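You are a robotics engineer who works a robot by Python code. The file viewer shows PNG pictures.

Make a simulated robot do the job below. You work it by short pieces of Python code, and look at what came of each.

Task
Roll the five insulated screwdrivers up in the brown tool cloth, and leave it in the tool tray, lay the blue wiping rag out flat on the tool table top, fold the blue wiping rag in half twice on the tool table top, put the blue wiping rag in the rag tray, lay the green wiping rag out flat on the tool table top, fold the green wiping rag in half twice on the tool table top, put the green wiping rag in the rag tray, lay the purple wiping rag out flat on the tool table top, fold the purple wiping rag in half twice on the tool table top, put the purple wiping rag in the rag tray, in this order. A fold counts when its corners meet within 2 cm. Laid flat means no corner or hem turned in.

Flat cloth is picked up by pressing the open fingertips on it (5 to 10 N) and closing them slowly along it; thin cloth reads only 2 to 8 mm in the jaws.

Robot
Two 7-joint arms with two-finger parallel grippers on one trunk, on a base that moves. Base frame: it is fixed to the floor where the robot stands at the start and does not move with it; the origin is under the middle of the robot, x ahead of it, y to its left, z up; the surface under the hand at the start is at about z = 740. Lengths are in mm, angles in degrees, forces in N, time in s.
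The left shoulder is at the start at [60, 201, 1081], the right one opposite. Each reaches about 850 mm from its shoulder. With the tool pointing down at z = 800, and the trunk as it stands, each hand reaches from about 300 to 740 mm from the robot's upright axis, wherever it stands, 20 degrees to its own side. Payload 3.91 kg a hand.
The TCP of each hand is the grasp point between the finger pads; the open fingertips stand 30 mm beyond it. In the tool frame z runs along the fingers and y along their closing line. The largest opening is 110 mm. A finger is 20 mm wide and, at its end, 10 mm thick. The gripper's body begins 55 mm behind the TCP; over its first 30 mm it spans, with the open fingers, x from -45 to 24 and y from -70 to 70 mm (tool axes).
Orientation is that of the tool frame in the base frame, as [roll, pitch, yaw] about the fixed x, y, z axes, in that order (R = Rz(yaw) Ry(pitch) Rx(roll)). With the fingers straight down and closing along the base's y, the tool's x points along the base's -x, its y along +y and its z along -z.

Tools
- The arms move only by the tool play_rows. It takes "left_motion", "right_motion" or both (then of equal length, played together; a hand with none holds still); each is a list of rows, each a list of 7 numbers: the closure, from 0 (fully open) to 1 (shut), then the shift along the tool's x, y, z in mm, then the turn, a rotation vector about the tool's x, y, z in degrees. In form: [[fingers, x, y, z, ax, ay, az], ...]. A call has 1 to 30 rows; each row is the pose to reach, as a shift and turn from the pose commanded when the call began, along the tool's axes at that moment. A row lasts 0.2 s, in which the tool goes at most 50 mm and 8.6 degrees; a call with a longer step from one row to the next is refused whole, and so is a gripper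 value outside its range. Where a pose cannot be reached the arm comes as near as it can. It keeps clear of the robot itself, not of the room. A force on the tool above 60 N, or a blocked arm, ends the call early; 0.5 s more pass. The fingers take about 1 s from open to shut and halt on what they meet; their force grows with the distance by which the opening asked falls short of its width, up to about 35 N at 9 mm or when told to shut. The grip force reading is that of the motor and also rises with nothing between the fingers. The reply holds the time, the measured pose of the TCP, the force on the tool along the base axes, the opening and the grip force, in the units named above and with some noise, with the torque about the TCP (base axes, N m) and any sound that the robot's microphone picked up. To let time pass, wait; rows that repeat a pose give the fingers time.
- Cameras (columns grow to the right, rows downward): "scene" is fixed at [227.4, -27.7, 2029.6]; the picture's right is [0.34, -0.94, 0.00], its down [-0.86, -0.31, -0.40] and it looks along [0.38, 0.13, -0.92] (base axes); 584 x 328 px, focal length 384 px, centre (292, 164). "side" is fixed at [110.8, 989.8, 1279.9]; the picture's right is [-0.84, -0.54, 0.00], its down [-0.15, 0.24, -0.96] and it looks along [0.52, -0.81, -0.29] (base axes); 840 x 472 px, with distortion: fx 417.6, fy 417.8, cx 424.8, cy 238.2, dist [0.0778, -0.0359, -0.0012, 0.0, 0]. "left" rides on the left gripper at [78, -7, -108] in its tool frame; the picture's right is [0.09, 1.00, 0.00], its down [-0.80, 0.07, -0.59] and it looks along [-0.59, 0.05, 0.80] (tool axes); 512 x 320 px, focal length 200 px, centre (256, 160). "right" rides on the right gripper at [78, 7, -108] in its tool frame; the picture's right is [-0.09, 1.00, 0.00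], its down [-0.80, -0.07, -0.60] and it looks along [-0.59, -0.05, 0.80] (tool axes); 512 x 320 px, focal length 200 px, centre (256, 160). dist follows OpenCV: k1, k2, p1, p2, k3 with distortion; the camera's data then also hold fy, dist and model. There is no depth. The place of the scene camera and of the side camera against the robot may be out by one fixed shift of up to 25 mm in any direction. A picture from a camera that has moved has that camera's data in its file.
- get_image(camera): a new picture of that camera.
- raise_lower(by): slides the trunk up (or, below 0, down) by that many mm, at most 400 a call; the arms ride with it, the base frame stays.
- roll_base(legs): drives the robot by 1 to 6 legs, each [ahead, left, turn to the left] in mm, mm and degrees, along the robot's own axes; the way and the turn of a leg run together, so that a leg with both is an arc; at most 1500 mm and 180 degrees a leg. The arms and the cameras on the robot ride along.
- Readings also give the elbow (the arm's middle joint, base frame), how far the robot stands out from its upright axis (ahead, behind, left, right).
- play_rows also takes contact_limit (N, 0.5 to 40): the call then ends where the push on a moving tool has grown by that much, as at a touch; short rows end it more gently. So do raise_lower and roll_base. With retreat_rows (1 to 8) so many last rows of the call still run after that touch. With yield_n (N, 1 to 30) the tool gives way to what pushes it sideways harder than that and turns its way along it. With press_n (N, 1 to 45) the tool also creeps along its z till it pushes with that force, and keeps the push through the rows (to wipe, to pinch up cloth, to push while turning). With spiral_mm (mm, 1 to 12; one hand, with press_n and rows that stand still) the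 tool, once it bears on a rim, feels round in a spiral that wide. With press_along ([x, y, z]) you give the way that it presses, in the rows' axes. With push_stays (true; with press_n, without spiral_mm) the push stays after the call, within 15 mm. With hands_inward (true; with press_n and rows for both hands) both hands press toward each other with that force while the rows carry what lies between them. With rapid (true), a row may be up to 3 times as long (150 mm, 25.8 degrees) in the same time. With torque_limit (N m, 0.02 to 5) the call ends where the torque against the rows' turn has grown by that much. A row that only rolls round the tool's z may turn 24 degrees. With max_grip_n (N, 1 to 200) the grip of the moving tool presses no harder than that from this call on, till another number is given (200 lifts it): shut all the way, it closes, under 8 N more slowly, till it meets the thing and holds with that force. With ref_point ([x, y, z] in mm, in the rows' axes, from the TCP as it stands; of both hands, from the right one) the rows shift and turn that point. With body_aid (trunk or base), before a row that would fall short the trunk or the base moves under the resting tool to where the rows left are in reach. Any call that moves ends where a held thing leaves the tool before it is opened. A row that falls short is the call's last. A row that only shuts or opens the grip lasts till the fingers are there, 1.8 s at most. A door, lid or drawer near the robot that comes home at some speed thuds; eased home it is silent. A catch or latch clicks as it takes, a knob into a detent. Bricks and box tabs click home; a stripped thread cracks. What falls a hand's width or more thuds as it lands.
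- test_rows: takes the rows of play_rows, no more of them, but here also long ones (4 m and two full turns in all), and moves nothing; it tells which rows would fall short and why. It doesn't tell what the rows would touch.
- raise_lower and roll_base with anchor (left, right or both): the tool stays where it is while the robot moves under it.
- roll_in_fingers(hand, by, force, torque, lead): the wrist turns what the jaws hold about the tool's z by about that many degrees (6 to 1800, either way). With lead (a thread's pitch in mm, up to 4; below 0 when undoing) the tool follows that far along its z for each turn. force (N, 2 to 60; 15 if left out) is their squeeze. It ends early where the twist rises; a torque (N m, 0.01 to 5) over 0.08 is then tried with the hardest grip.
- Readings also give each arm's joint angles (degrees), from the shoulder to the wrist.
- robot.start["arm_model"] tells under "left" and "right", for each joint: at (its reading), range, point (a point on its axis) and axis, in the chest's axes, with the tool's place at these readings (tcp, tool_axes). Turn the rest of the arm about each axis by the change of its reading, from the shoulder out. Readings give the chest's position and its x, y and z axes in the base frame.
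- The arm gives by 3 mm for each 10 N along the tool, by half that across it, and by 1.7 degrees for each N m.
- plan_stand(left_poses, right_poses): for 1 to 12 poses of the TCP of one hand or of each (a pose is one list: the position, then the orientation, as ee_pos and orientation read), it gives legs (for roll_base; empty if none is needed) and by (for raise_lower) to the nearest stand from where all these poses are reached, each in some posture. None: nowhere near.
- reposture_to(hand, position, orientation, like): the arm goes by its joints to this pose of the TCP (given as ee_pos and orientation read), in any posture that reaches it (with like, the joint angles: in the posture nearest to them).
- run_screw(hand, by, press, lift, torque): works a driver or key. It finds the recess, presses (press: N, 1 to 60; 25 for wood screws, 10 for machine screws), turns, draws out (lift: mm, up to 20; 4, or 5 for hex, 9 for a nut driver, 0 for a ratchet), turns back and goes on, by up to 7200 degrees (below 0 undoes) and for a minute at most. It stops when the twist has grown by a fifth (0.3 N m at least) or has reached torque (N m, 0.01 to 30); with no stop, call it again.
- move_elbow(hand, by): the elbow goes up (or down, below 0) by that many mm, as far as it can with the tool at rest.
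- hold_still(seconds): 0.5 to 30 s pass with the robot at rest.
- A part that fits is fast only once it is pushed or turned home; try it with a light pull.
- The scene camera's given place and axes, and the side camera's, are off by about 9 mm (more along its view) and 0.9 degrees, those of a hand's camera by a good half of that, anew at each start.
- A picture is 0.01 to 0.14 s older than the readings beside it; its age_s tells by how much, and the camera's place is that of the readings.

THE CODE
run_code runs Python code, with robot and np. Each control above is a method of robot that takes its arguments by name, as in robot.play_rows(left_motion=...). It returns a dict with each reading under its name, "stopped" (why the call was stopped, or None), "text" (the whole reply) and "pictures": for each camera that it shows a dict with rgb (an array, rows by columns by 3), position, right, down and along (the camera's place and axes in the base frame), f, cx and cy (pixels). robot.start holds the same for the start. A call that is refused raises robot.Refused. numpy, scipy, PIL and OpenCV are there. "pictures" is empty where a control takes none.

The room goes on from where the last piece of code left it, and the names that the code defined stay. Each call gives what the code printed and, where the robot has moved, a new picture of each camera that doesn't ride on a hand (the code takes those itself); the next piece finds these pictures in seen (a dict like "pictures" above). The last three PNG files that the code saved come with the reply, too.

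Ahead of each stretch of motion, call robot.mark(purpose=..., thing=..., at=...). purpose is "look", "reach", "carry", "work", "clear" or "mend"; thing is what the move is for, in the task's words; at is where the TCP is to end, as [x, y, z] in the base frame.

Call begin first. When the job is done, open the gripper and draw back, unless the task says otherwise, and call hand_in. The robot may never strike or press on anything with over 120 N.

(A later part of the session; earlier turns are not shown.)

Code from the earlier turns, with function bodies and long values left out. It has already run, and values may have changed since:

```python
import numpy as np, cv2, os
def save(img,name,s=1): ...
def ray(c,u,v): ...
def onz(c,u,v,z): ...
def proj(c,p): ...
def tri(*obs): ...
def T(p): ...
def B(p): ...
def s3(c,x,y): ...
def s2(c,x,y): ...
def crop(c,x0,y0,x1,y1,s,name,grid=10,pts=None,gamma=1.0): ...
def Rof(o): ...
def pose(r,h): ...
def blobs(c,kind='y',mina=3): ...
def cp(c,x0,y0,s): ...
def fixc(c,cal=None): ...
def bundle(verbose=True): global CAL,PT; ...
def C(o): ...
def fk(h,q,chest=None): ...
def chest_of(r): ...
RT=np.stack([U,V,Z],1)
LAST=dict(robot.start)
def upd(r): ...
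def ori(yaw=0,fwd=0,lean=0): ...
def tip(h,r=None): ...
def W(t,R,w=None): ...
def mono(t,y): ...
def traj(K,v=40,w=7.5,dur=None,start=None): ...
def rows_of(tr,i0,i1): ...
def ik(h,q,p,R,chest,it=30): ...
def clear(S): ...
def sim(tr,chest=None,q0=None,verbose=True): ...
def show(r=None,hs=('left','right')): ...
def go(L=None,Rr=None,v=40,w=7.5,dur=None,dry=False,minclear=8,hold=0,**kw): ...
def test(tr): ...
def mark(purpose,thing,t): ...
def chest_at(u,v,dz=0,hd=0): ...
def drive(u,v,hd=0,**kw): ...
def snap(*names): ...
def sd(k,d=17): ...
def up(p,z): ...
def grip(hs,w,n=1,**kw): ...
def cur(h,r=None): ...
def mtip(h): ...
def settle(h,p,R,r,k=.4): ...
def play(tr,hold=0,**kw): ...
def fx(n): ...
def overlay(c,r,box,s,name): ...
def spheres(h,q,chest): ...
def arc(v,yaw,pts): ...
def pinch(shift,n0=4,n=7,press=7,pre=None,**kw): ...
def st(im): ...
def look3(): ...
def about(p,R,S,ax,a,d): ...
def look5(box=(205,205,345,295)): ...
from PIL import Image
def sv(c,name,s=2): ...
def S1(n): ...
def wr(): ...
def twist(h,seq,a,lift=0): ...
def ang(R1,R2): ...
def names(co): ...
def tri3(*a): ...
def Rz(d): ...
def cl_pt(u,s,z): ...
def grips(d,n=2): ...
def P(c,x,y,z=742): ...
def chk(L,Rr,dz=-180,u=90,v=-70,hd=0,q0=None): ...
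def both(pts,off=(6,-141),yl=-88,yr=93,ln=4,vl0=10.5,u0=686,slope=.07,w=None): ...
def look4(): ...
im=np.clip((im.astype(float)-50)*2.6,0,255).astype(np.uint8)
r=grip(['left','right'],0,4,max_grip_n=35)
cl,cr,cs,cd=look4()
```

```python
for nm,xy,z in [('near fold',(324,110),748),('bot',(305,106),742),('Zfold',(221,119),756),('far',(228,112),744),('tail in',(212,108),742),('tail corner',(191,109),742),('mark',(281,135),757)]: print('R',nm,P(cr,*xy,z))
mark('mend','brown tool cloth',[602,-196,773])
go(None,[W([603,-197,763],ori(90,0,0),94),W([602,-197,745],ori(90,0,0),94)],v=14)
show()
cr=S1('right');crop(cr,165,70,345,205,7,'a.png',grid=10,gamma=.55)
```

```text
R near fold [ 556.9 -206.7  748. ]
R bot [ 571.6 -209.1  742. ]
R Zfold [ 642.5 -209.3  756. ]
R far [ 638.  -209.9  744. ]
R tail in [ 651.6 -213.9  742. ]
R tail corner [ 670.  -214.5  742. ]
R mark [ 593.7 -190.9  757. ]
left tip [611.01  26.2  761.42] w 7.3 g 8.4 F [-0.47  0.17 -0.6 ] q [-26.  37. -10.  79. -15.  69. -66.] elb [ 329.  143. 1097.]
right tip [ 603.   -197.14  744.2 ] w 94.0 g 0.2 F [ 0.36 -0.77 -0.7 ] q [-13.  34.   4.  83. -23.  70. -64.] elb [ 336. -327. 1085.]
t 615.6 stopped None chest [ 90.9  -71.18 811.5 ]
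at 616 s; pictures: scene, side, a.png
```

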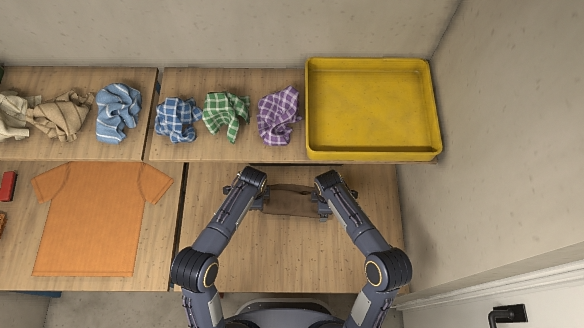

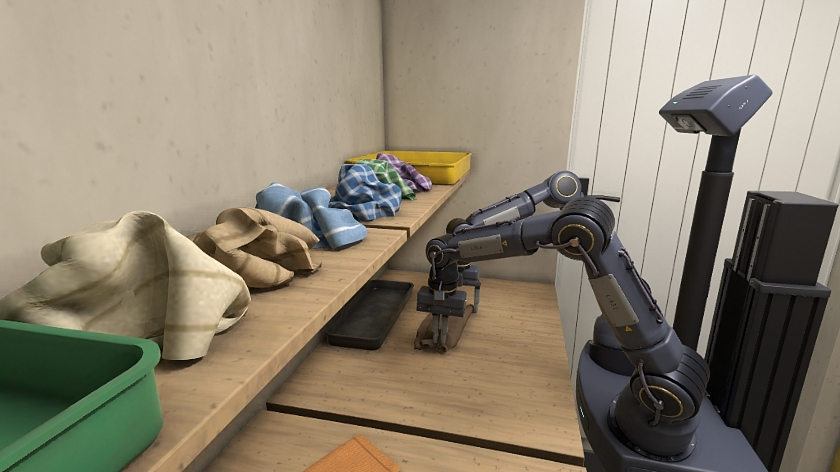

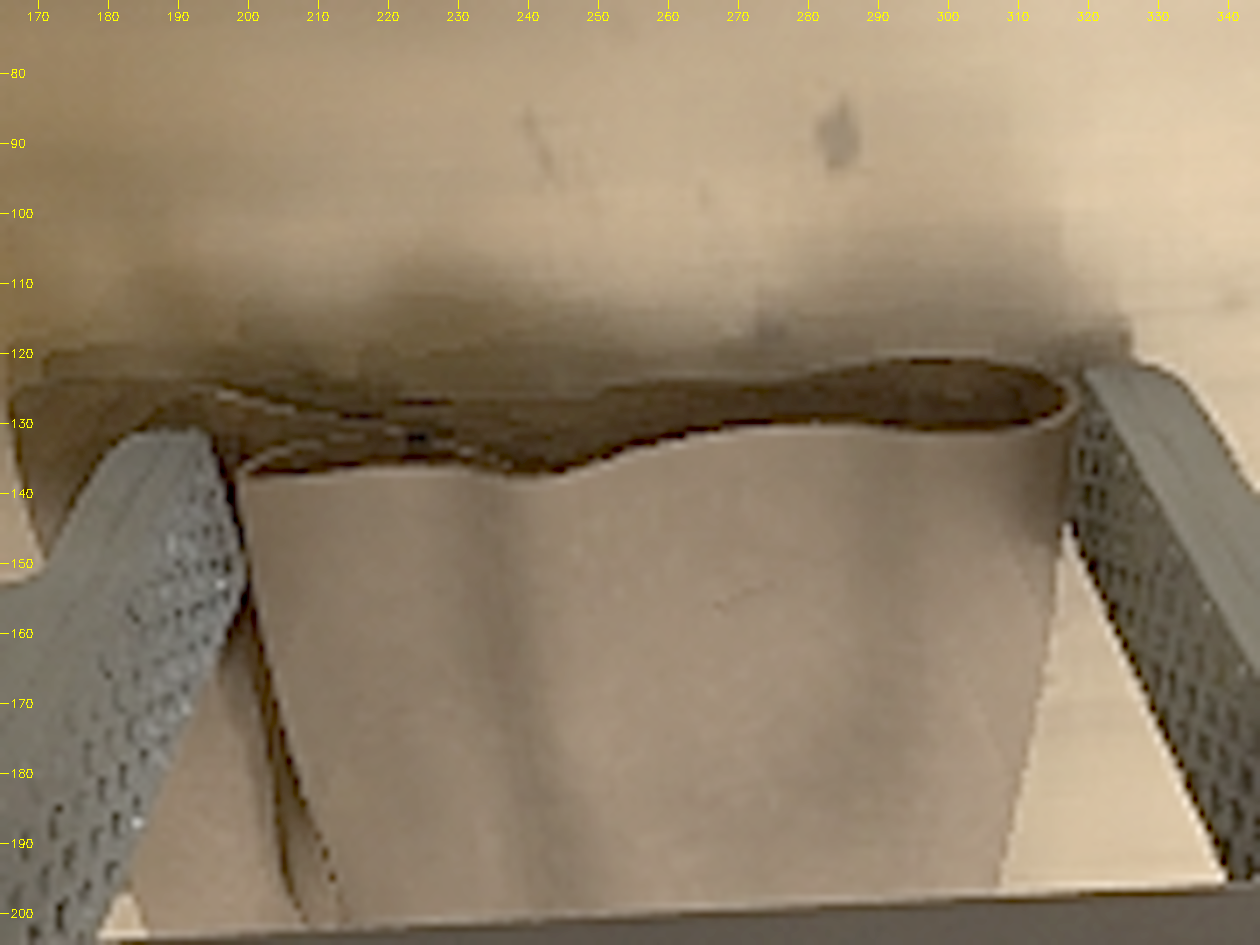

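```python
go(None,[W([610,-193,743.5],ori(90,0,0),36)],dur=[7])
show()
cr,cs=snap('right','scene');crop(cr,165,70,345,205,7,'a.png',grid=10,gamma=.55);crop(cs,250,175,340,225,12,'c.png',grid=10,gamma=.6)
```

```text
left tip [611.11  26.17 761.42] w 7.3 g 8.5 F [-0.28  0.1   0.  ] q [-26.  37. -10.  79. -15.  69. -66.] elb [ 329.  143. 1097.]
right tip [ 609.74 -193.22  743.7 ] w 35.3 g 0.3 F [ 0.02 -0.54  0.6 ] q [-13.  36.   4.  81. -23.  71. -64.] elb [ 346. -322. 1083.]
t 622.5 stopped None chest [ 90.9  -71.18 811.5 ]
at 623 s; pictures: scene, side, a.png, c.png
```

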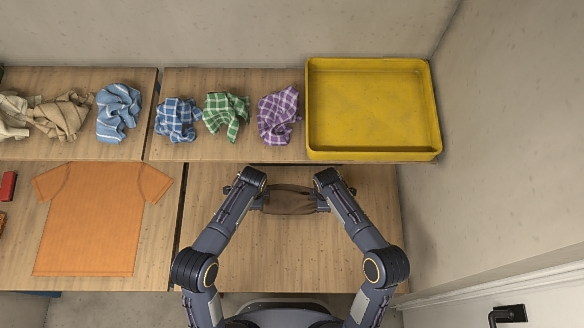

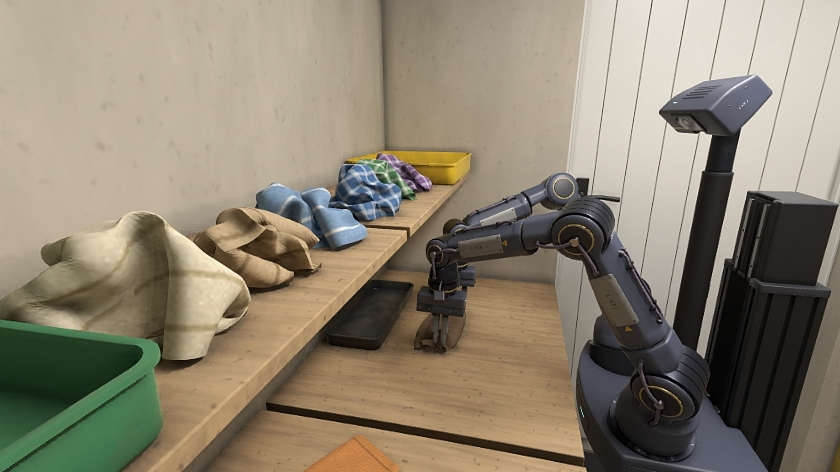

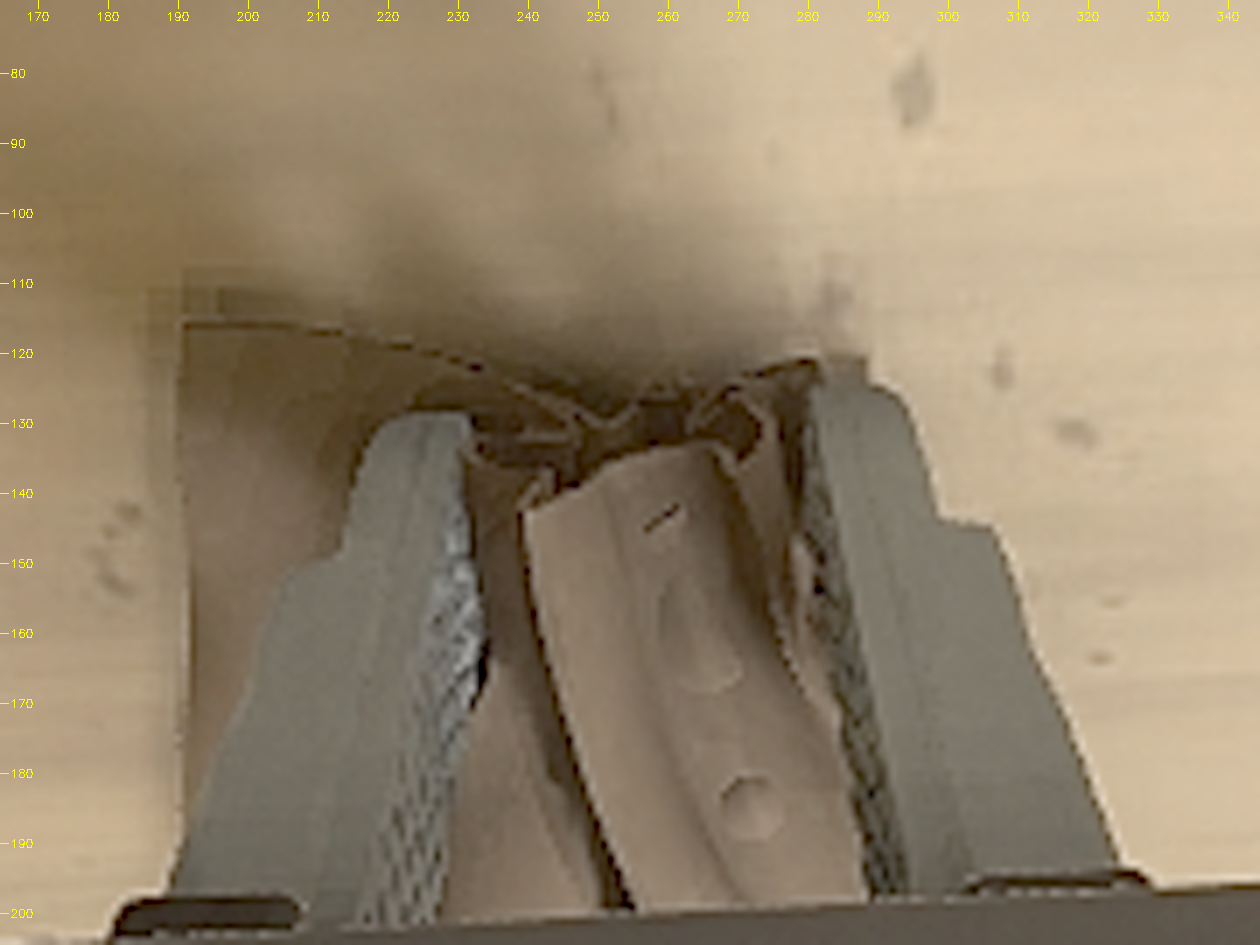

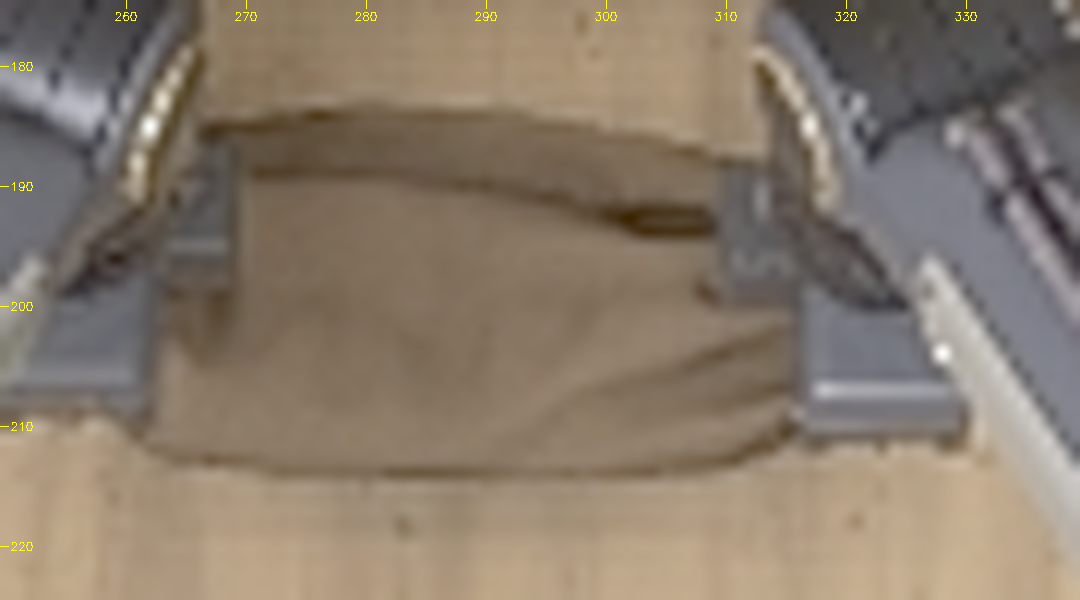

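```python
go(None,[W([612,-191,743.5],ori(90,0,0),0)],dur=[6],hold=2)
show()
cr,cs=snap('right','scene');crop(cr,165,70,345,205,7,'a.png',grid=10,gamma=.55);crop(cs,250,175,340,225,12,'c.png',grid=10,gamma=.6)
```

```text
left tip [610.98  26.11 761.42] w 7.3 g 8.8 F [-0.48 -0.15  0.6 ] q [-26.  37. -10.  79. -15.  69. -66.] elb [ 329.  143. 1097.]
right tip [ 611.79 -191.14  744.4 ] w 8.3 g 32.2 F [-0.07 -1.68  4.2 ] q [-13.  36.   4.  81. -23.  71. -64.] elb [ 348. -317. 1082.]
t 625.1 stopped None chest [ 90.77 -71.24 811.5 ]
at 625 s; pictures: scene, side, a.png, c.png
```

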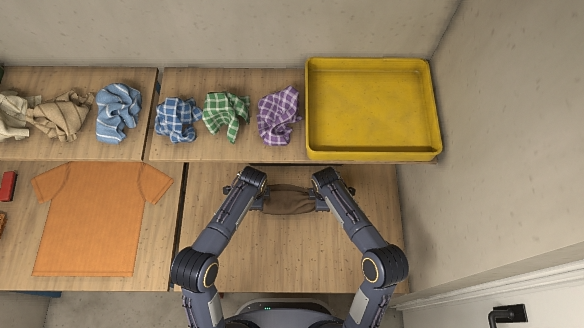

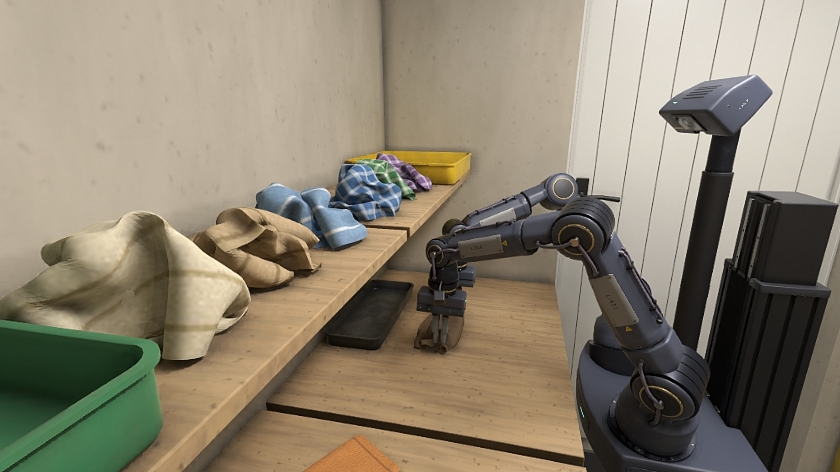

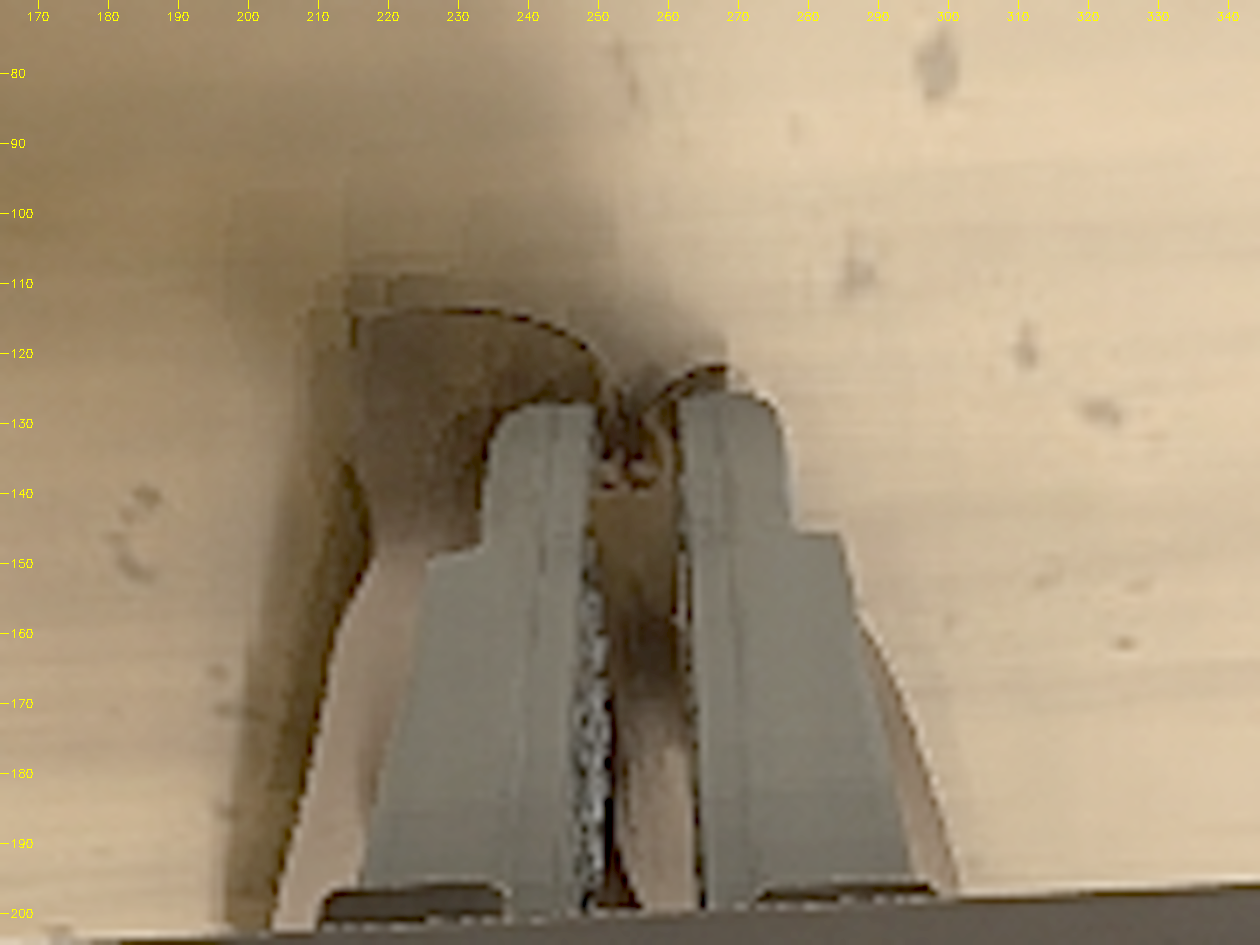

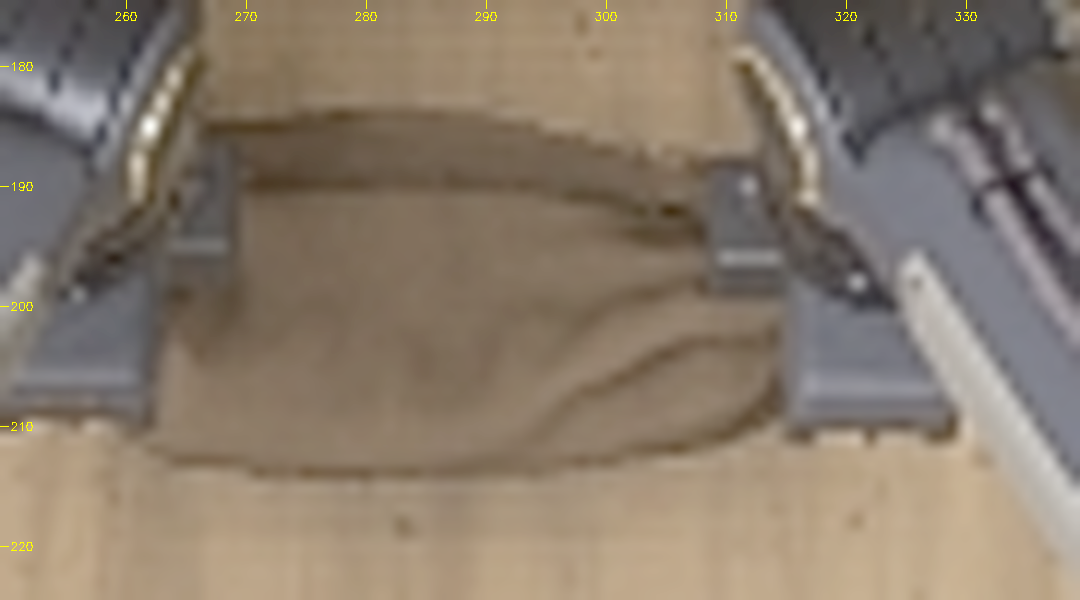

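```python
mark('carry','brown tool cloth',[655,15,840])
L=[W([613,25,770],ori(-89,3,0)),W([625,22,793],ori(-89,8,0)),W([660,15,813],ori(-90,17,0))]
Rr=[W([614,-192,762],ori(90,3,0)),W([626,-196,786],ori(90,8,0)),W([660,-204,806],ori(90,17,0))]
go(L,Rr,v=12,dry=True);go(L,Rr,v=12)
upd(robot.hold_still(seconds=0.5))
show();print(T(LAST['left_mean force']),T(LAST['right_mean force']))
cl,cr,cs,cd=look4()
```

```text
sim left rows 8 clear (17, 'wrist-shelf', 7) ikerr 0.3 q [-30.  34. -11.  76. -21.  62. -63.] elbow [ 313.  138. 1106.]
 sim right rows 8 clear (23, 'wrist-shelf', 8) ikerr 0.3 q [-15.  30.   3.  80. -29.  62. -63.] elbow [ 315. -331. 1101.]
 arms (121, 'wrist/wrist', 2)
left tip [660.55  16.26 811.13] w 7.2 g 8.7 F [-0.35 -0.09 -1.1 ] q [-30.  34. -10.  77. -21.  62. -63.] elb [ 314.  137. 1106.]
right tip [ 661.13 -203.76  805.91] w 7.8 g 30.1 F [ 1.23 -0.12 -1.5 ] q [-15.  30.   3.  81. -30.  62. -62.] elb [ 312. -330. 1101.]
t 628.4 stopped None chest [ 91.1  -69.44 811.5 ]
[-0.13 -0.43 -1.08] [-0.06  0.34 -0.93]
at 629 s; pictures: scene, side, a.png, b.png, c.png
```

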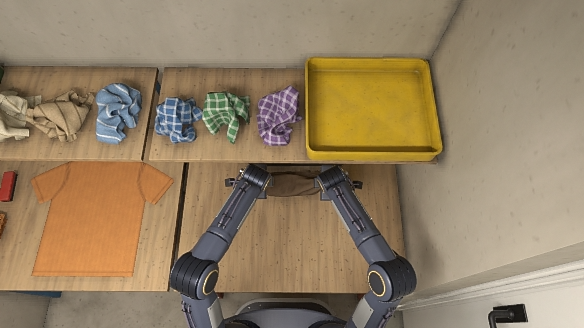

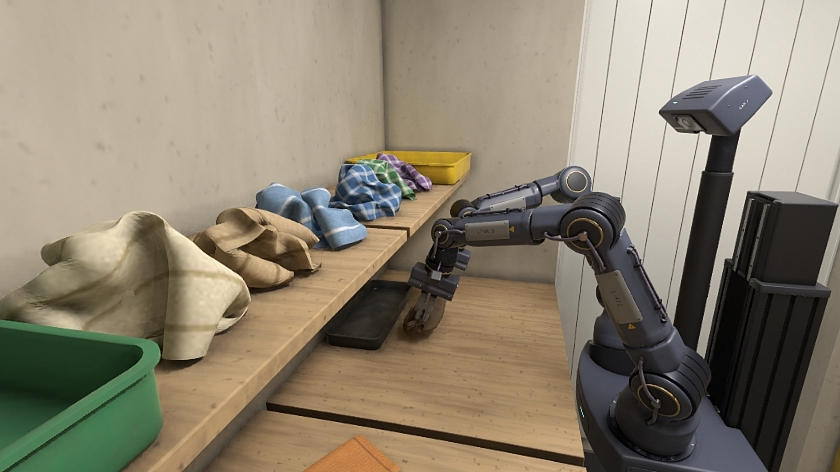

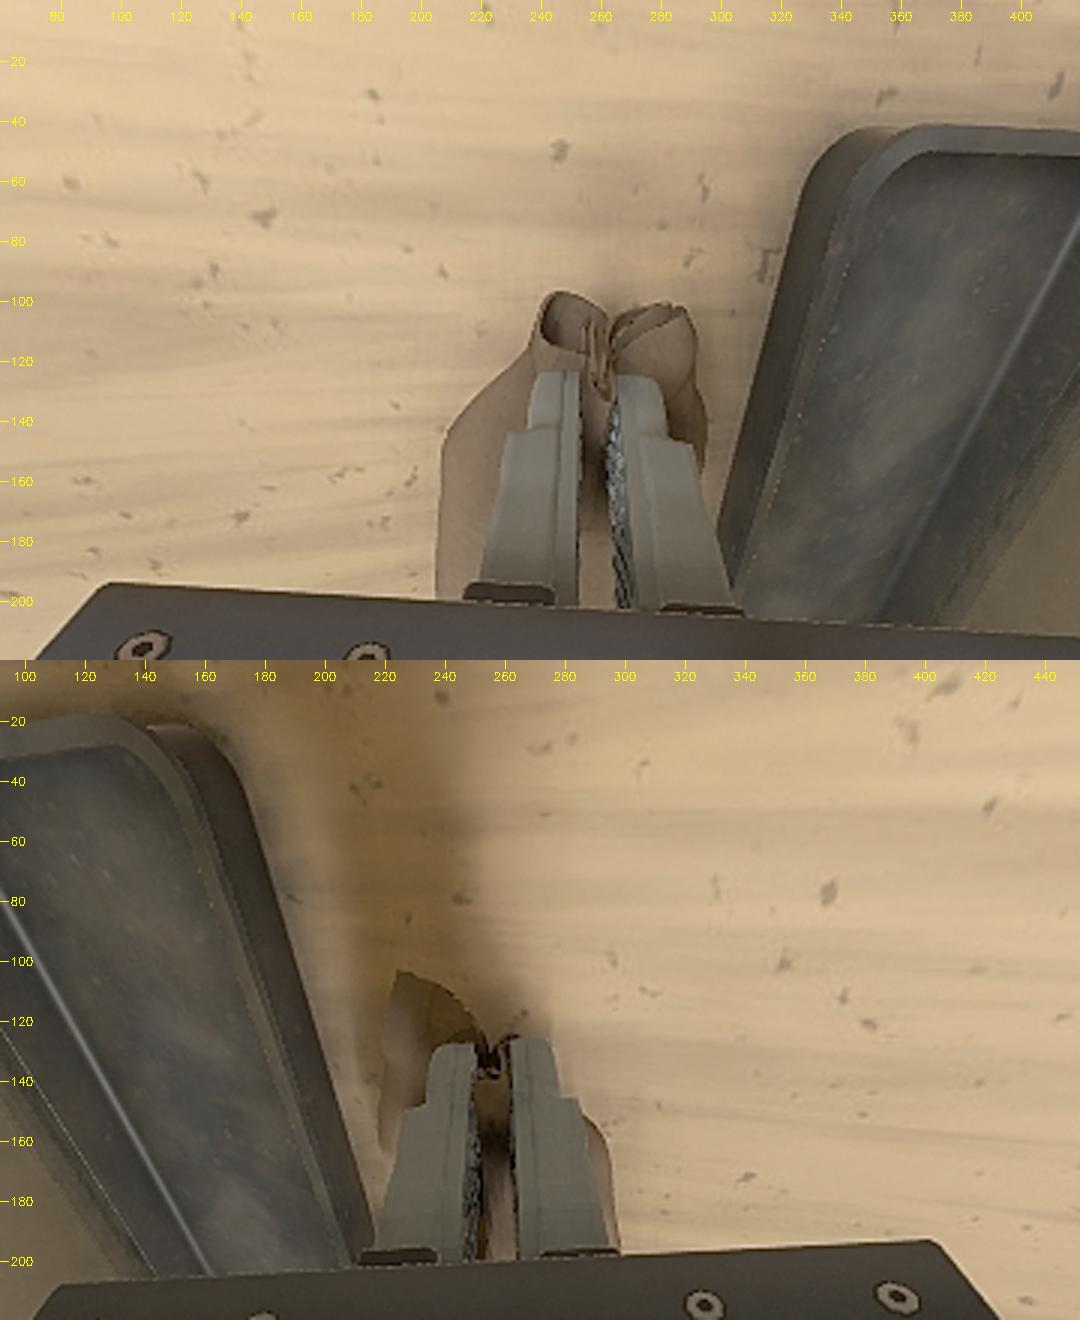

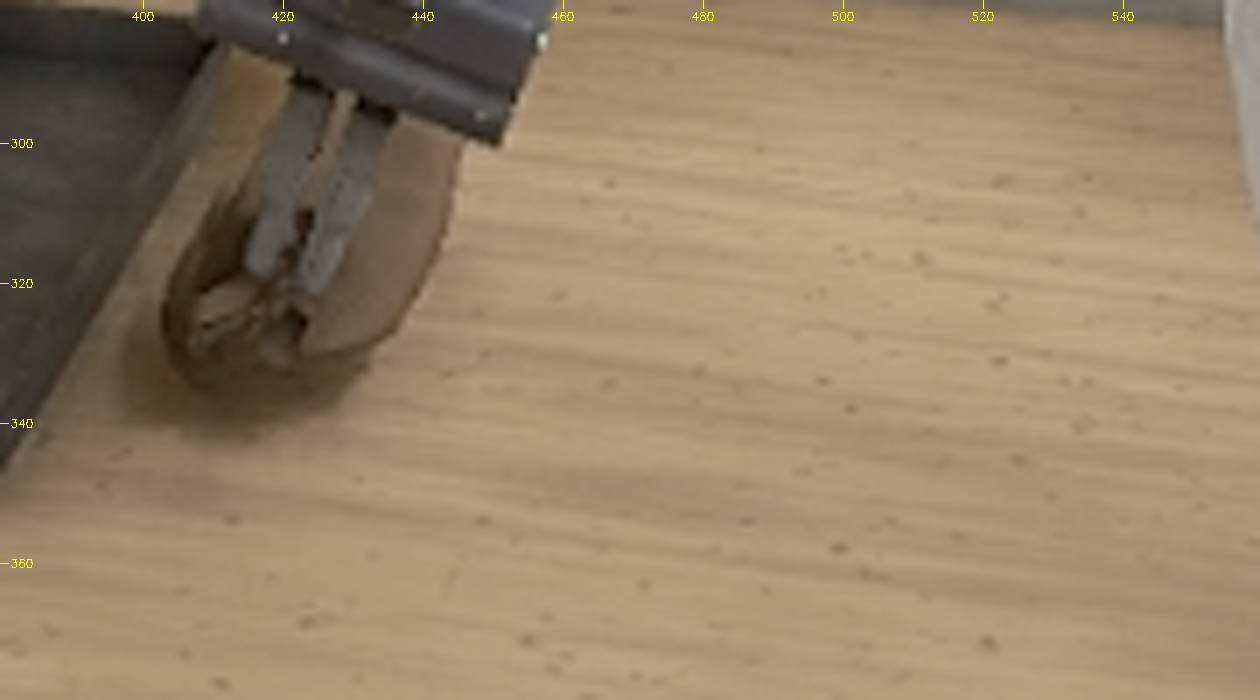

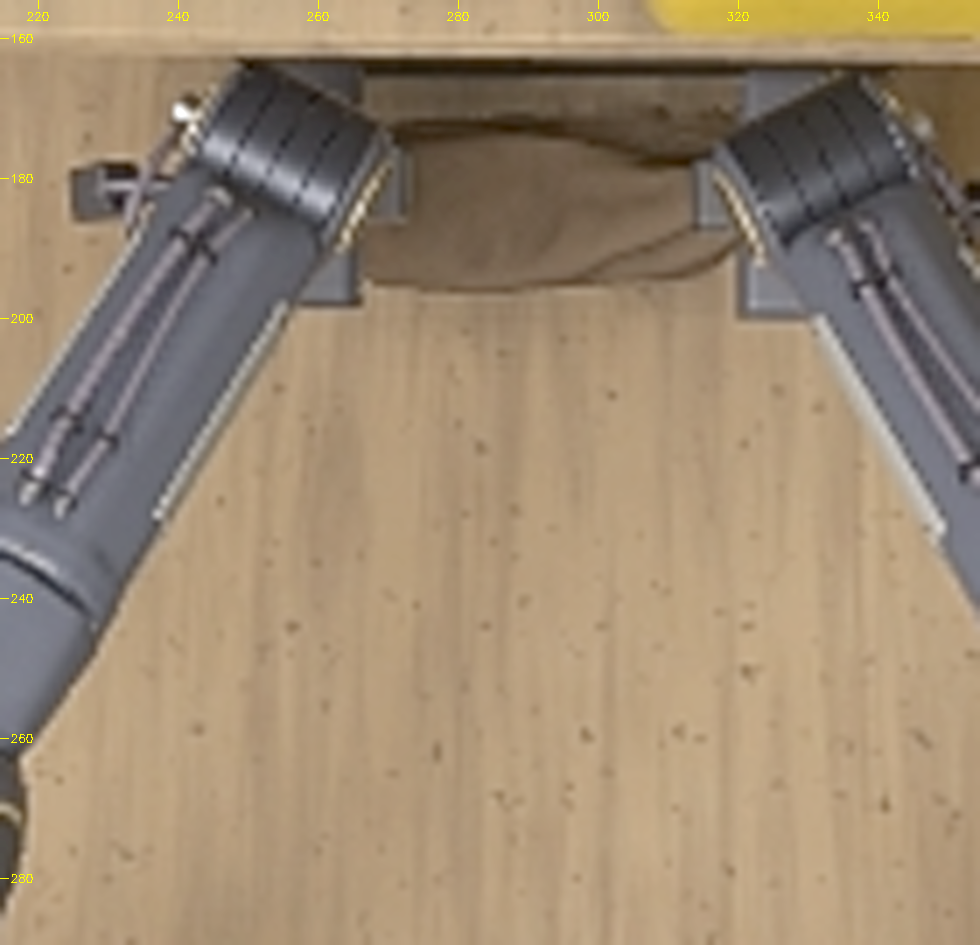

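```python
def onv(c,x,y,v):
    o,d=ray(c,x,y);o=T(o);d=RT.T@d;return (o+d*(v-o[1])/d[1]).round(1)
def onu(c,x,y,u):
    o,d=ray(c,x,y);o=T(o);d=RT.T@d;return (o+d*(u-o[0])/d[0]).round(1)
print('tip',onv(cd,421,321,26),'near bottom',onv(cd,431,330,-8),'lobe',onv(cd,419,332,36),'tail',onv(cd,409,335,10),onv(cd,409,335,-30))
for xy in [(336,80),(318,160),(370,46),(347,80),(365,52)]: print('L rim',P(cl,*xy,768))
for xy in [(158,80),(192,170),(120,22),(148,80)]: print('R rim',P(cr,*xy,768))
L=[W([710,7,817],ori(-90,24,0)),W([765,-1,815],ori(-90,28,0)),W([800,-4,797],ori(-90,27,0)),W([820,-4,772],ori(-90,25,0))]
Rr=[W([710,-213,810],ori(90,24,0)),W([765,-221,808],ori(90,28,0)),W([800,-224,788],ori(90,27,0)),W([820,-224,762],ori(90,25,0))]
tr=go(L,Rr,v=16,dry=True)
```

```text
tip [654.6  26.  809.7] near bottom [636.9  -8.  769.8] lobe [657.   36.  785.3] tail [689.3  10.  758.6] [700.4 -30.  735.2]
L rim [750.7  44.6 768. ]
L rim [760.8 -50.1 768. ]
L rim [775.5  73.9 768. ]
L rim [763.3  44.7 768. ]
L rim [772.4  69.  768. ]
R rim [ 770.1 -238.8  768. ]
R rim [ 766.9 -126.   768. ]
R rim [ 788.4 -286.8  768. ]
R rim [ 782.2 -238.8  768. ]
 sim left rows 12 clear (17, 'wrist-shelf', 0) ikerr 0.3 q [-21.  61.  -8.  39. -20.  63. -70.] elbow [ 424.   90. 1003.]
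 sim right rows 12 clear (23, 'wrist-shelf', 0) ikerr 0.2 q [ -8.  53.   4.  48. -30.  59. -73.] elbow [ 421. -302. 1013.]
 arms (123, 'wrist/wrist', 0)
at 629 s; pictures: none, as the robot has not moved
```

```python
crop(cr,0,0,260,200,5,'a.png',grid=10,gamma=.55)
crop(cl,280,0,512,210,5,'b.png',grid=10,gamma=.55)
L=[W([690,10,824],ori(-90,24,0)),W([730,3,828],ori(-90,30,0)),W([790,-3,826],ori(-90,32,0)),W([812,-4,806],ori(-90,29,0)),W([820,-4,780],ori(-90,25,0))]
Rr=[W([690,-210,817],ori(90,24,0)),W([730,-217,821],ori(90,30,0)),W([790,-223,819],ori(90,32,0)),W([812,-224,798],ori(90,29,0)),W([820,-224,771],ori(90,25,0))]
tr=go(L,Rr,v=16,dry=True)
```

```text
sim left rows 13 clear (15, 'wrist-shelf', 2) ikerr 0.2 q [-21.  60.  -8.  38. -20.  64. -70.] elbow [ 423.   91. 1004.]
 sim right rows 13 clear (22, 'wrist-shelf', 1) ikerr 0.3 q [ -8.  53.   4.  47. -30.  60. -73.] elbow [ 420. -302. 1014.]
 arms (123, 'wrist/wrist', 0)
at 629 s; pictures: a.png, b.png
```

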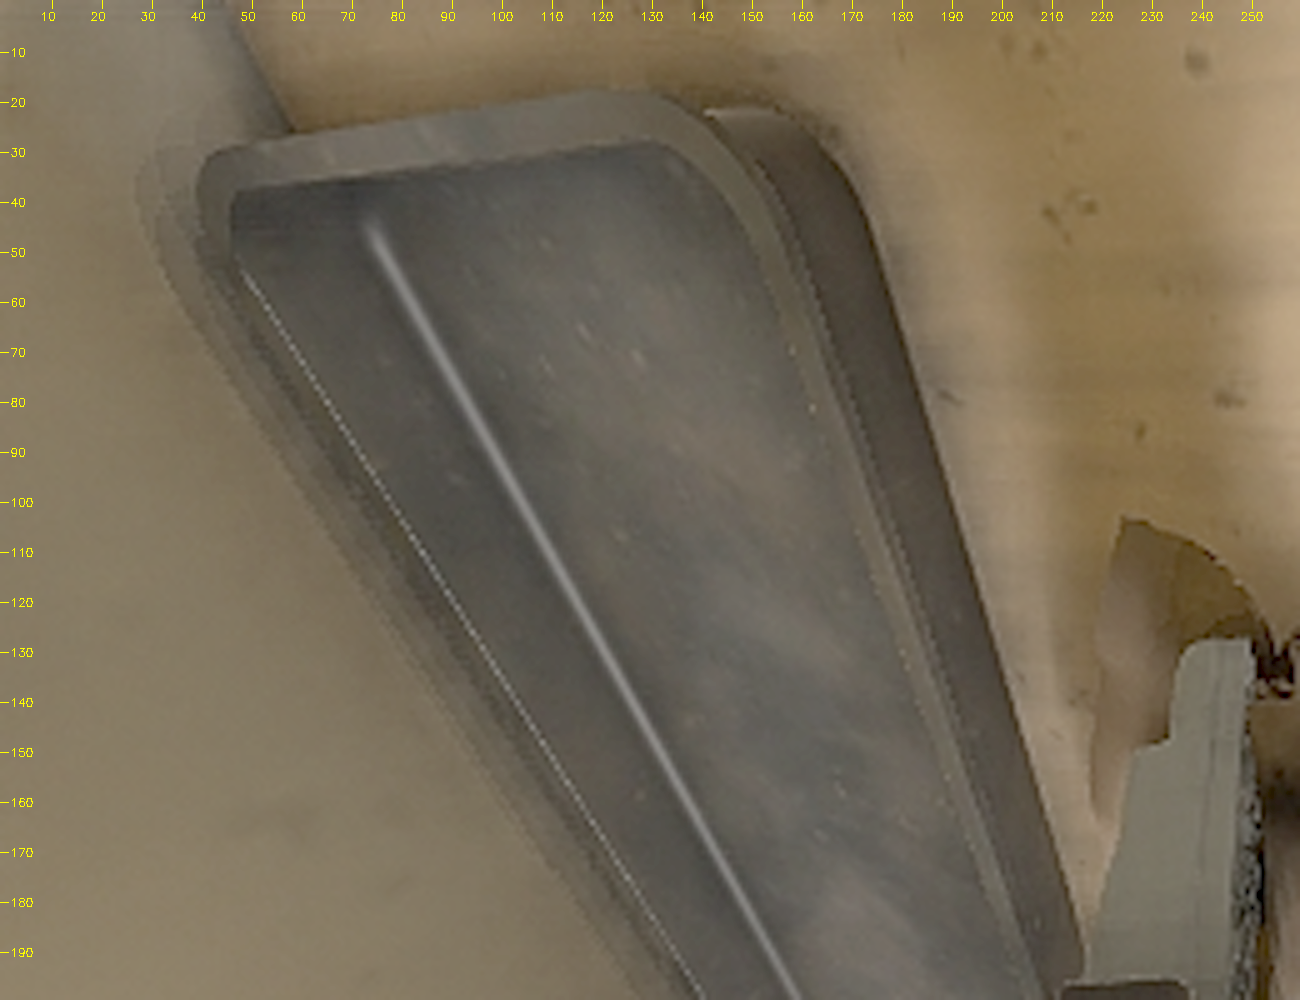

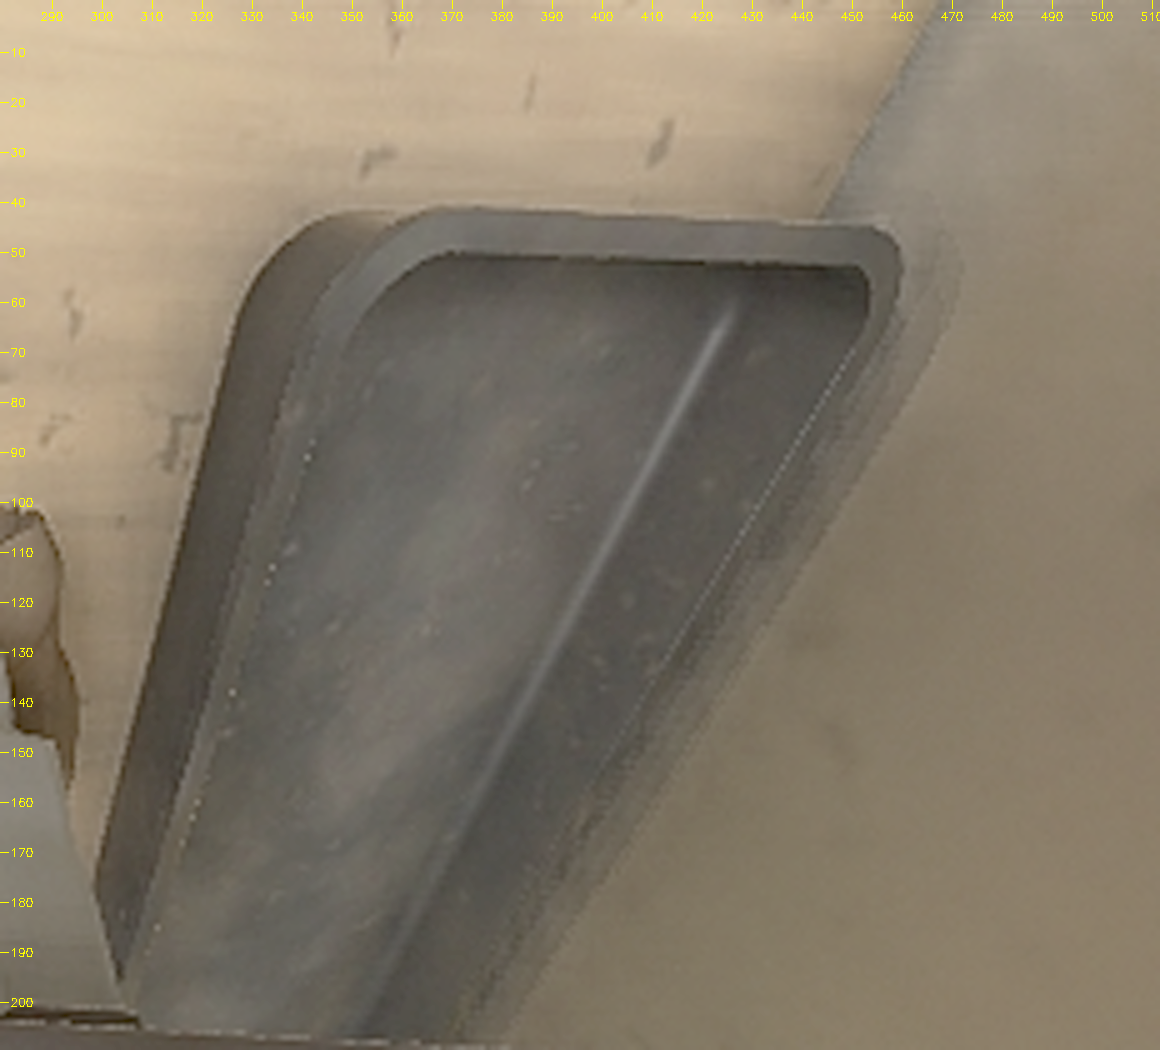

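```python
for z in (768,772):
    print(z,'near inner',P(cl,341,91,z),P(cl,319,161,z),P(cr,162,81,z),P(cr,189,155,z),'far inner',P(cl,448,73,z),P(cl,412,130,z),P(cr,56,65,z),P(cr,100,135,z),'ends',P(cl,410,52,z),P(cr,90,33,z))
mark('carry','brown tool cloth',[800,-3,845])
go(L[:3],Rr[:3],v=16)
show()
def look5b():
    cl,cr,cd=snap('left','right','side')
    crop(cl,130,0,460,220,4,'a.png',grid=20,gamma=.6);crop(cr,52,0,382,220,4,'b.png',grid=20,gamma=.55)
    crop(cd,315,260,455,360,9,'c.png',grid=10,gamma=.6)
    return cl,cr,cd
cl,cr,cd=look5b()
```

```text
768 near inner [760.6  34.3 768. ] [762.8 -51.9 768. ] [ 765.7 -237.8  768. ] [ 763.6 -150.3  768. ] far inner [897.6  53.6 768. ] [895.9 -18.  768. ] [ 902.  -255.3  768. ] [ 900.6 -166.7  768. ] ends [826.   71.4 768. ] [ 828.8 -281.2  768. ]
772 near inner [757.1  35.6 772. ] [759.3 -48.5 772. ] [ 762.1 -238.9  772. ] [ 760.  -153.5  772. ] far inner [890.8  54.5 772. ] [889.1 -15.4 772. ] [ 895.1 -256.   772. ] [ 893.7 -169.5  772. ] ends [820.9  71.8 772. ] [ 823.6 -281.2  772. ]
left tip [792.05  -3.75 825.88] w 7.1 g 8.4 F [ 0.25 -0.19 -1.2 ] q [-26.  49. -10.  55. -25.  54. -64.] elb [ 375.  105. 1062.]
right tip [ 790.2  -223.16  817.98] w 7.7 g 29.8 F [-0.08  0.67 -0.3 ] q [-11.  41.   3.  63. -34.  51. -67.] elb [ 371. -315. 1067.]
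t 631.4 stopped None chest [ 91.28 -69.51 811.5 ]
at 632 s; pictures: scene, side, a.png, b.png, c.png
```

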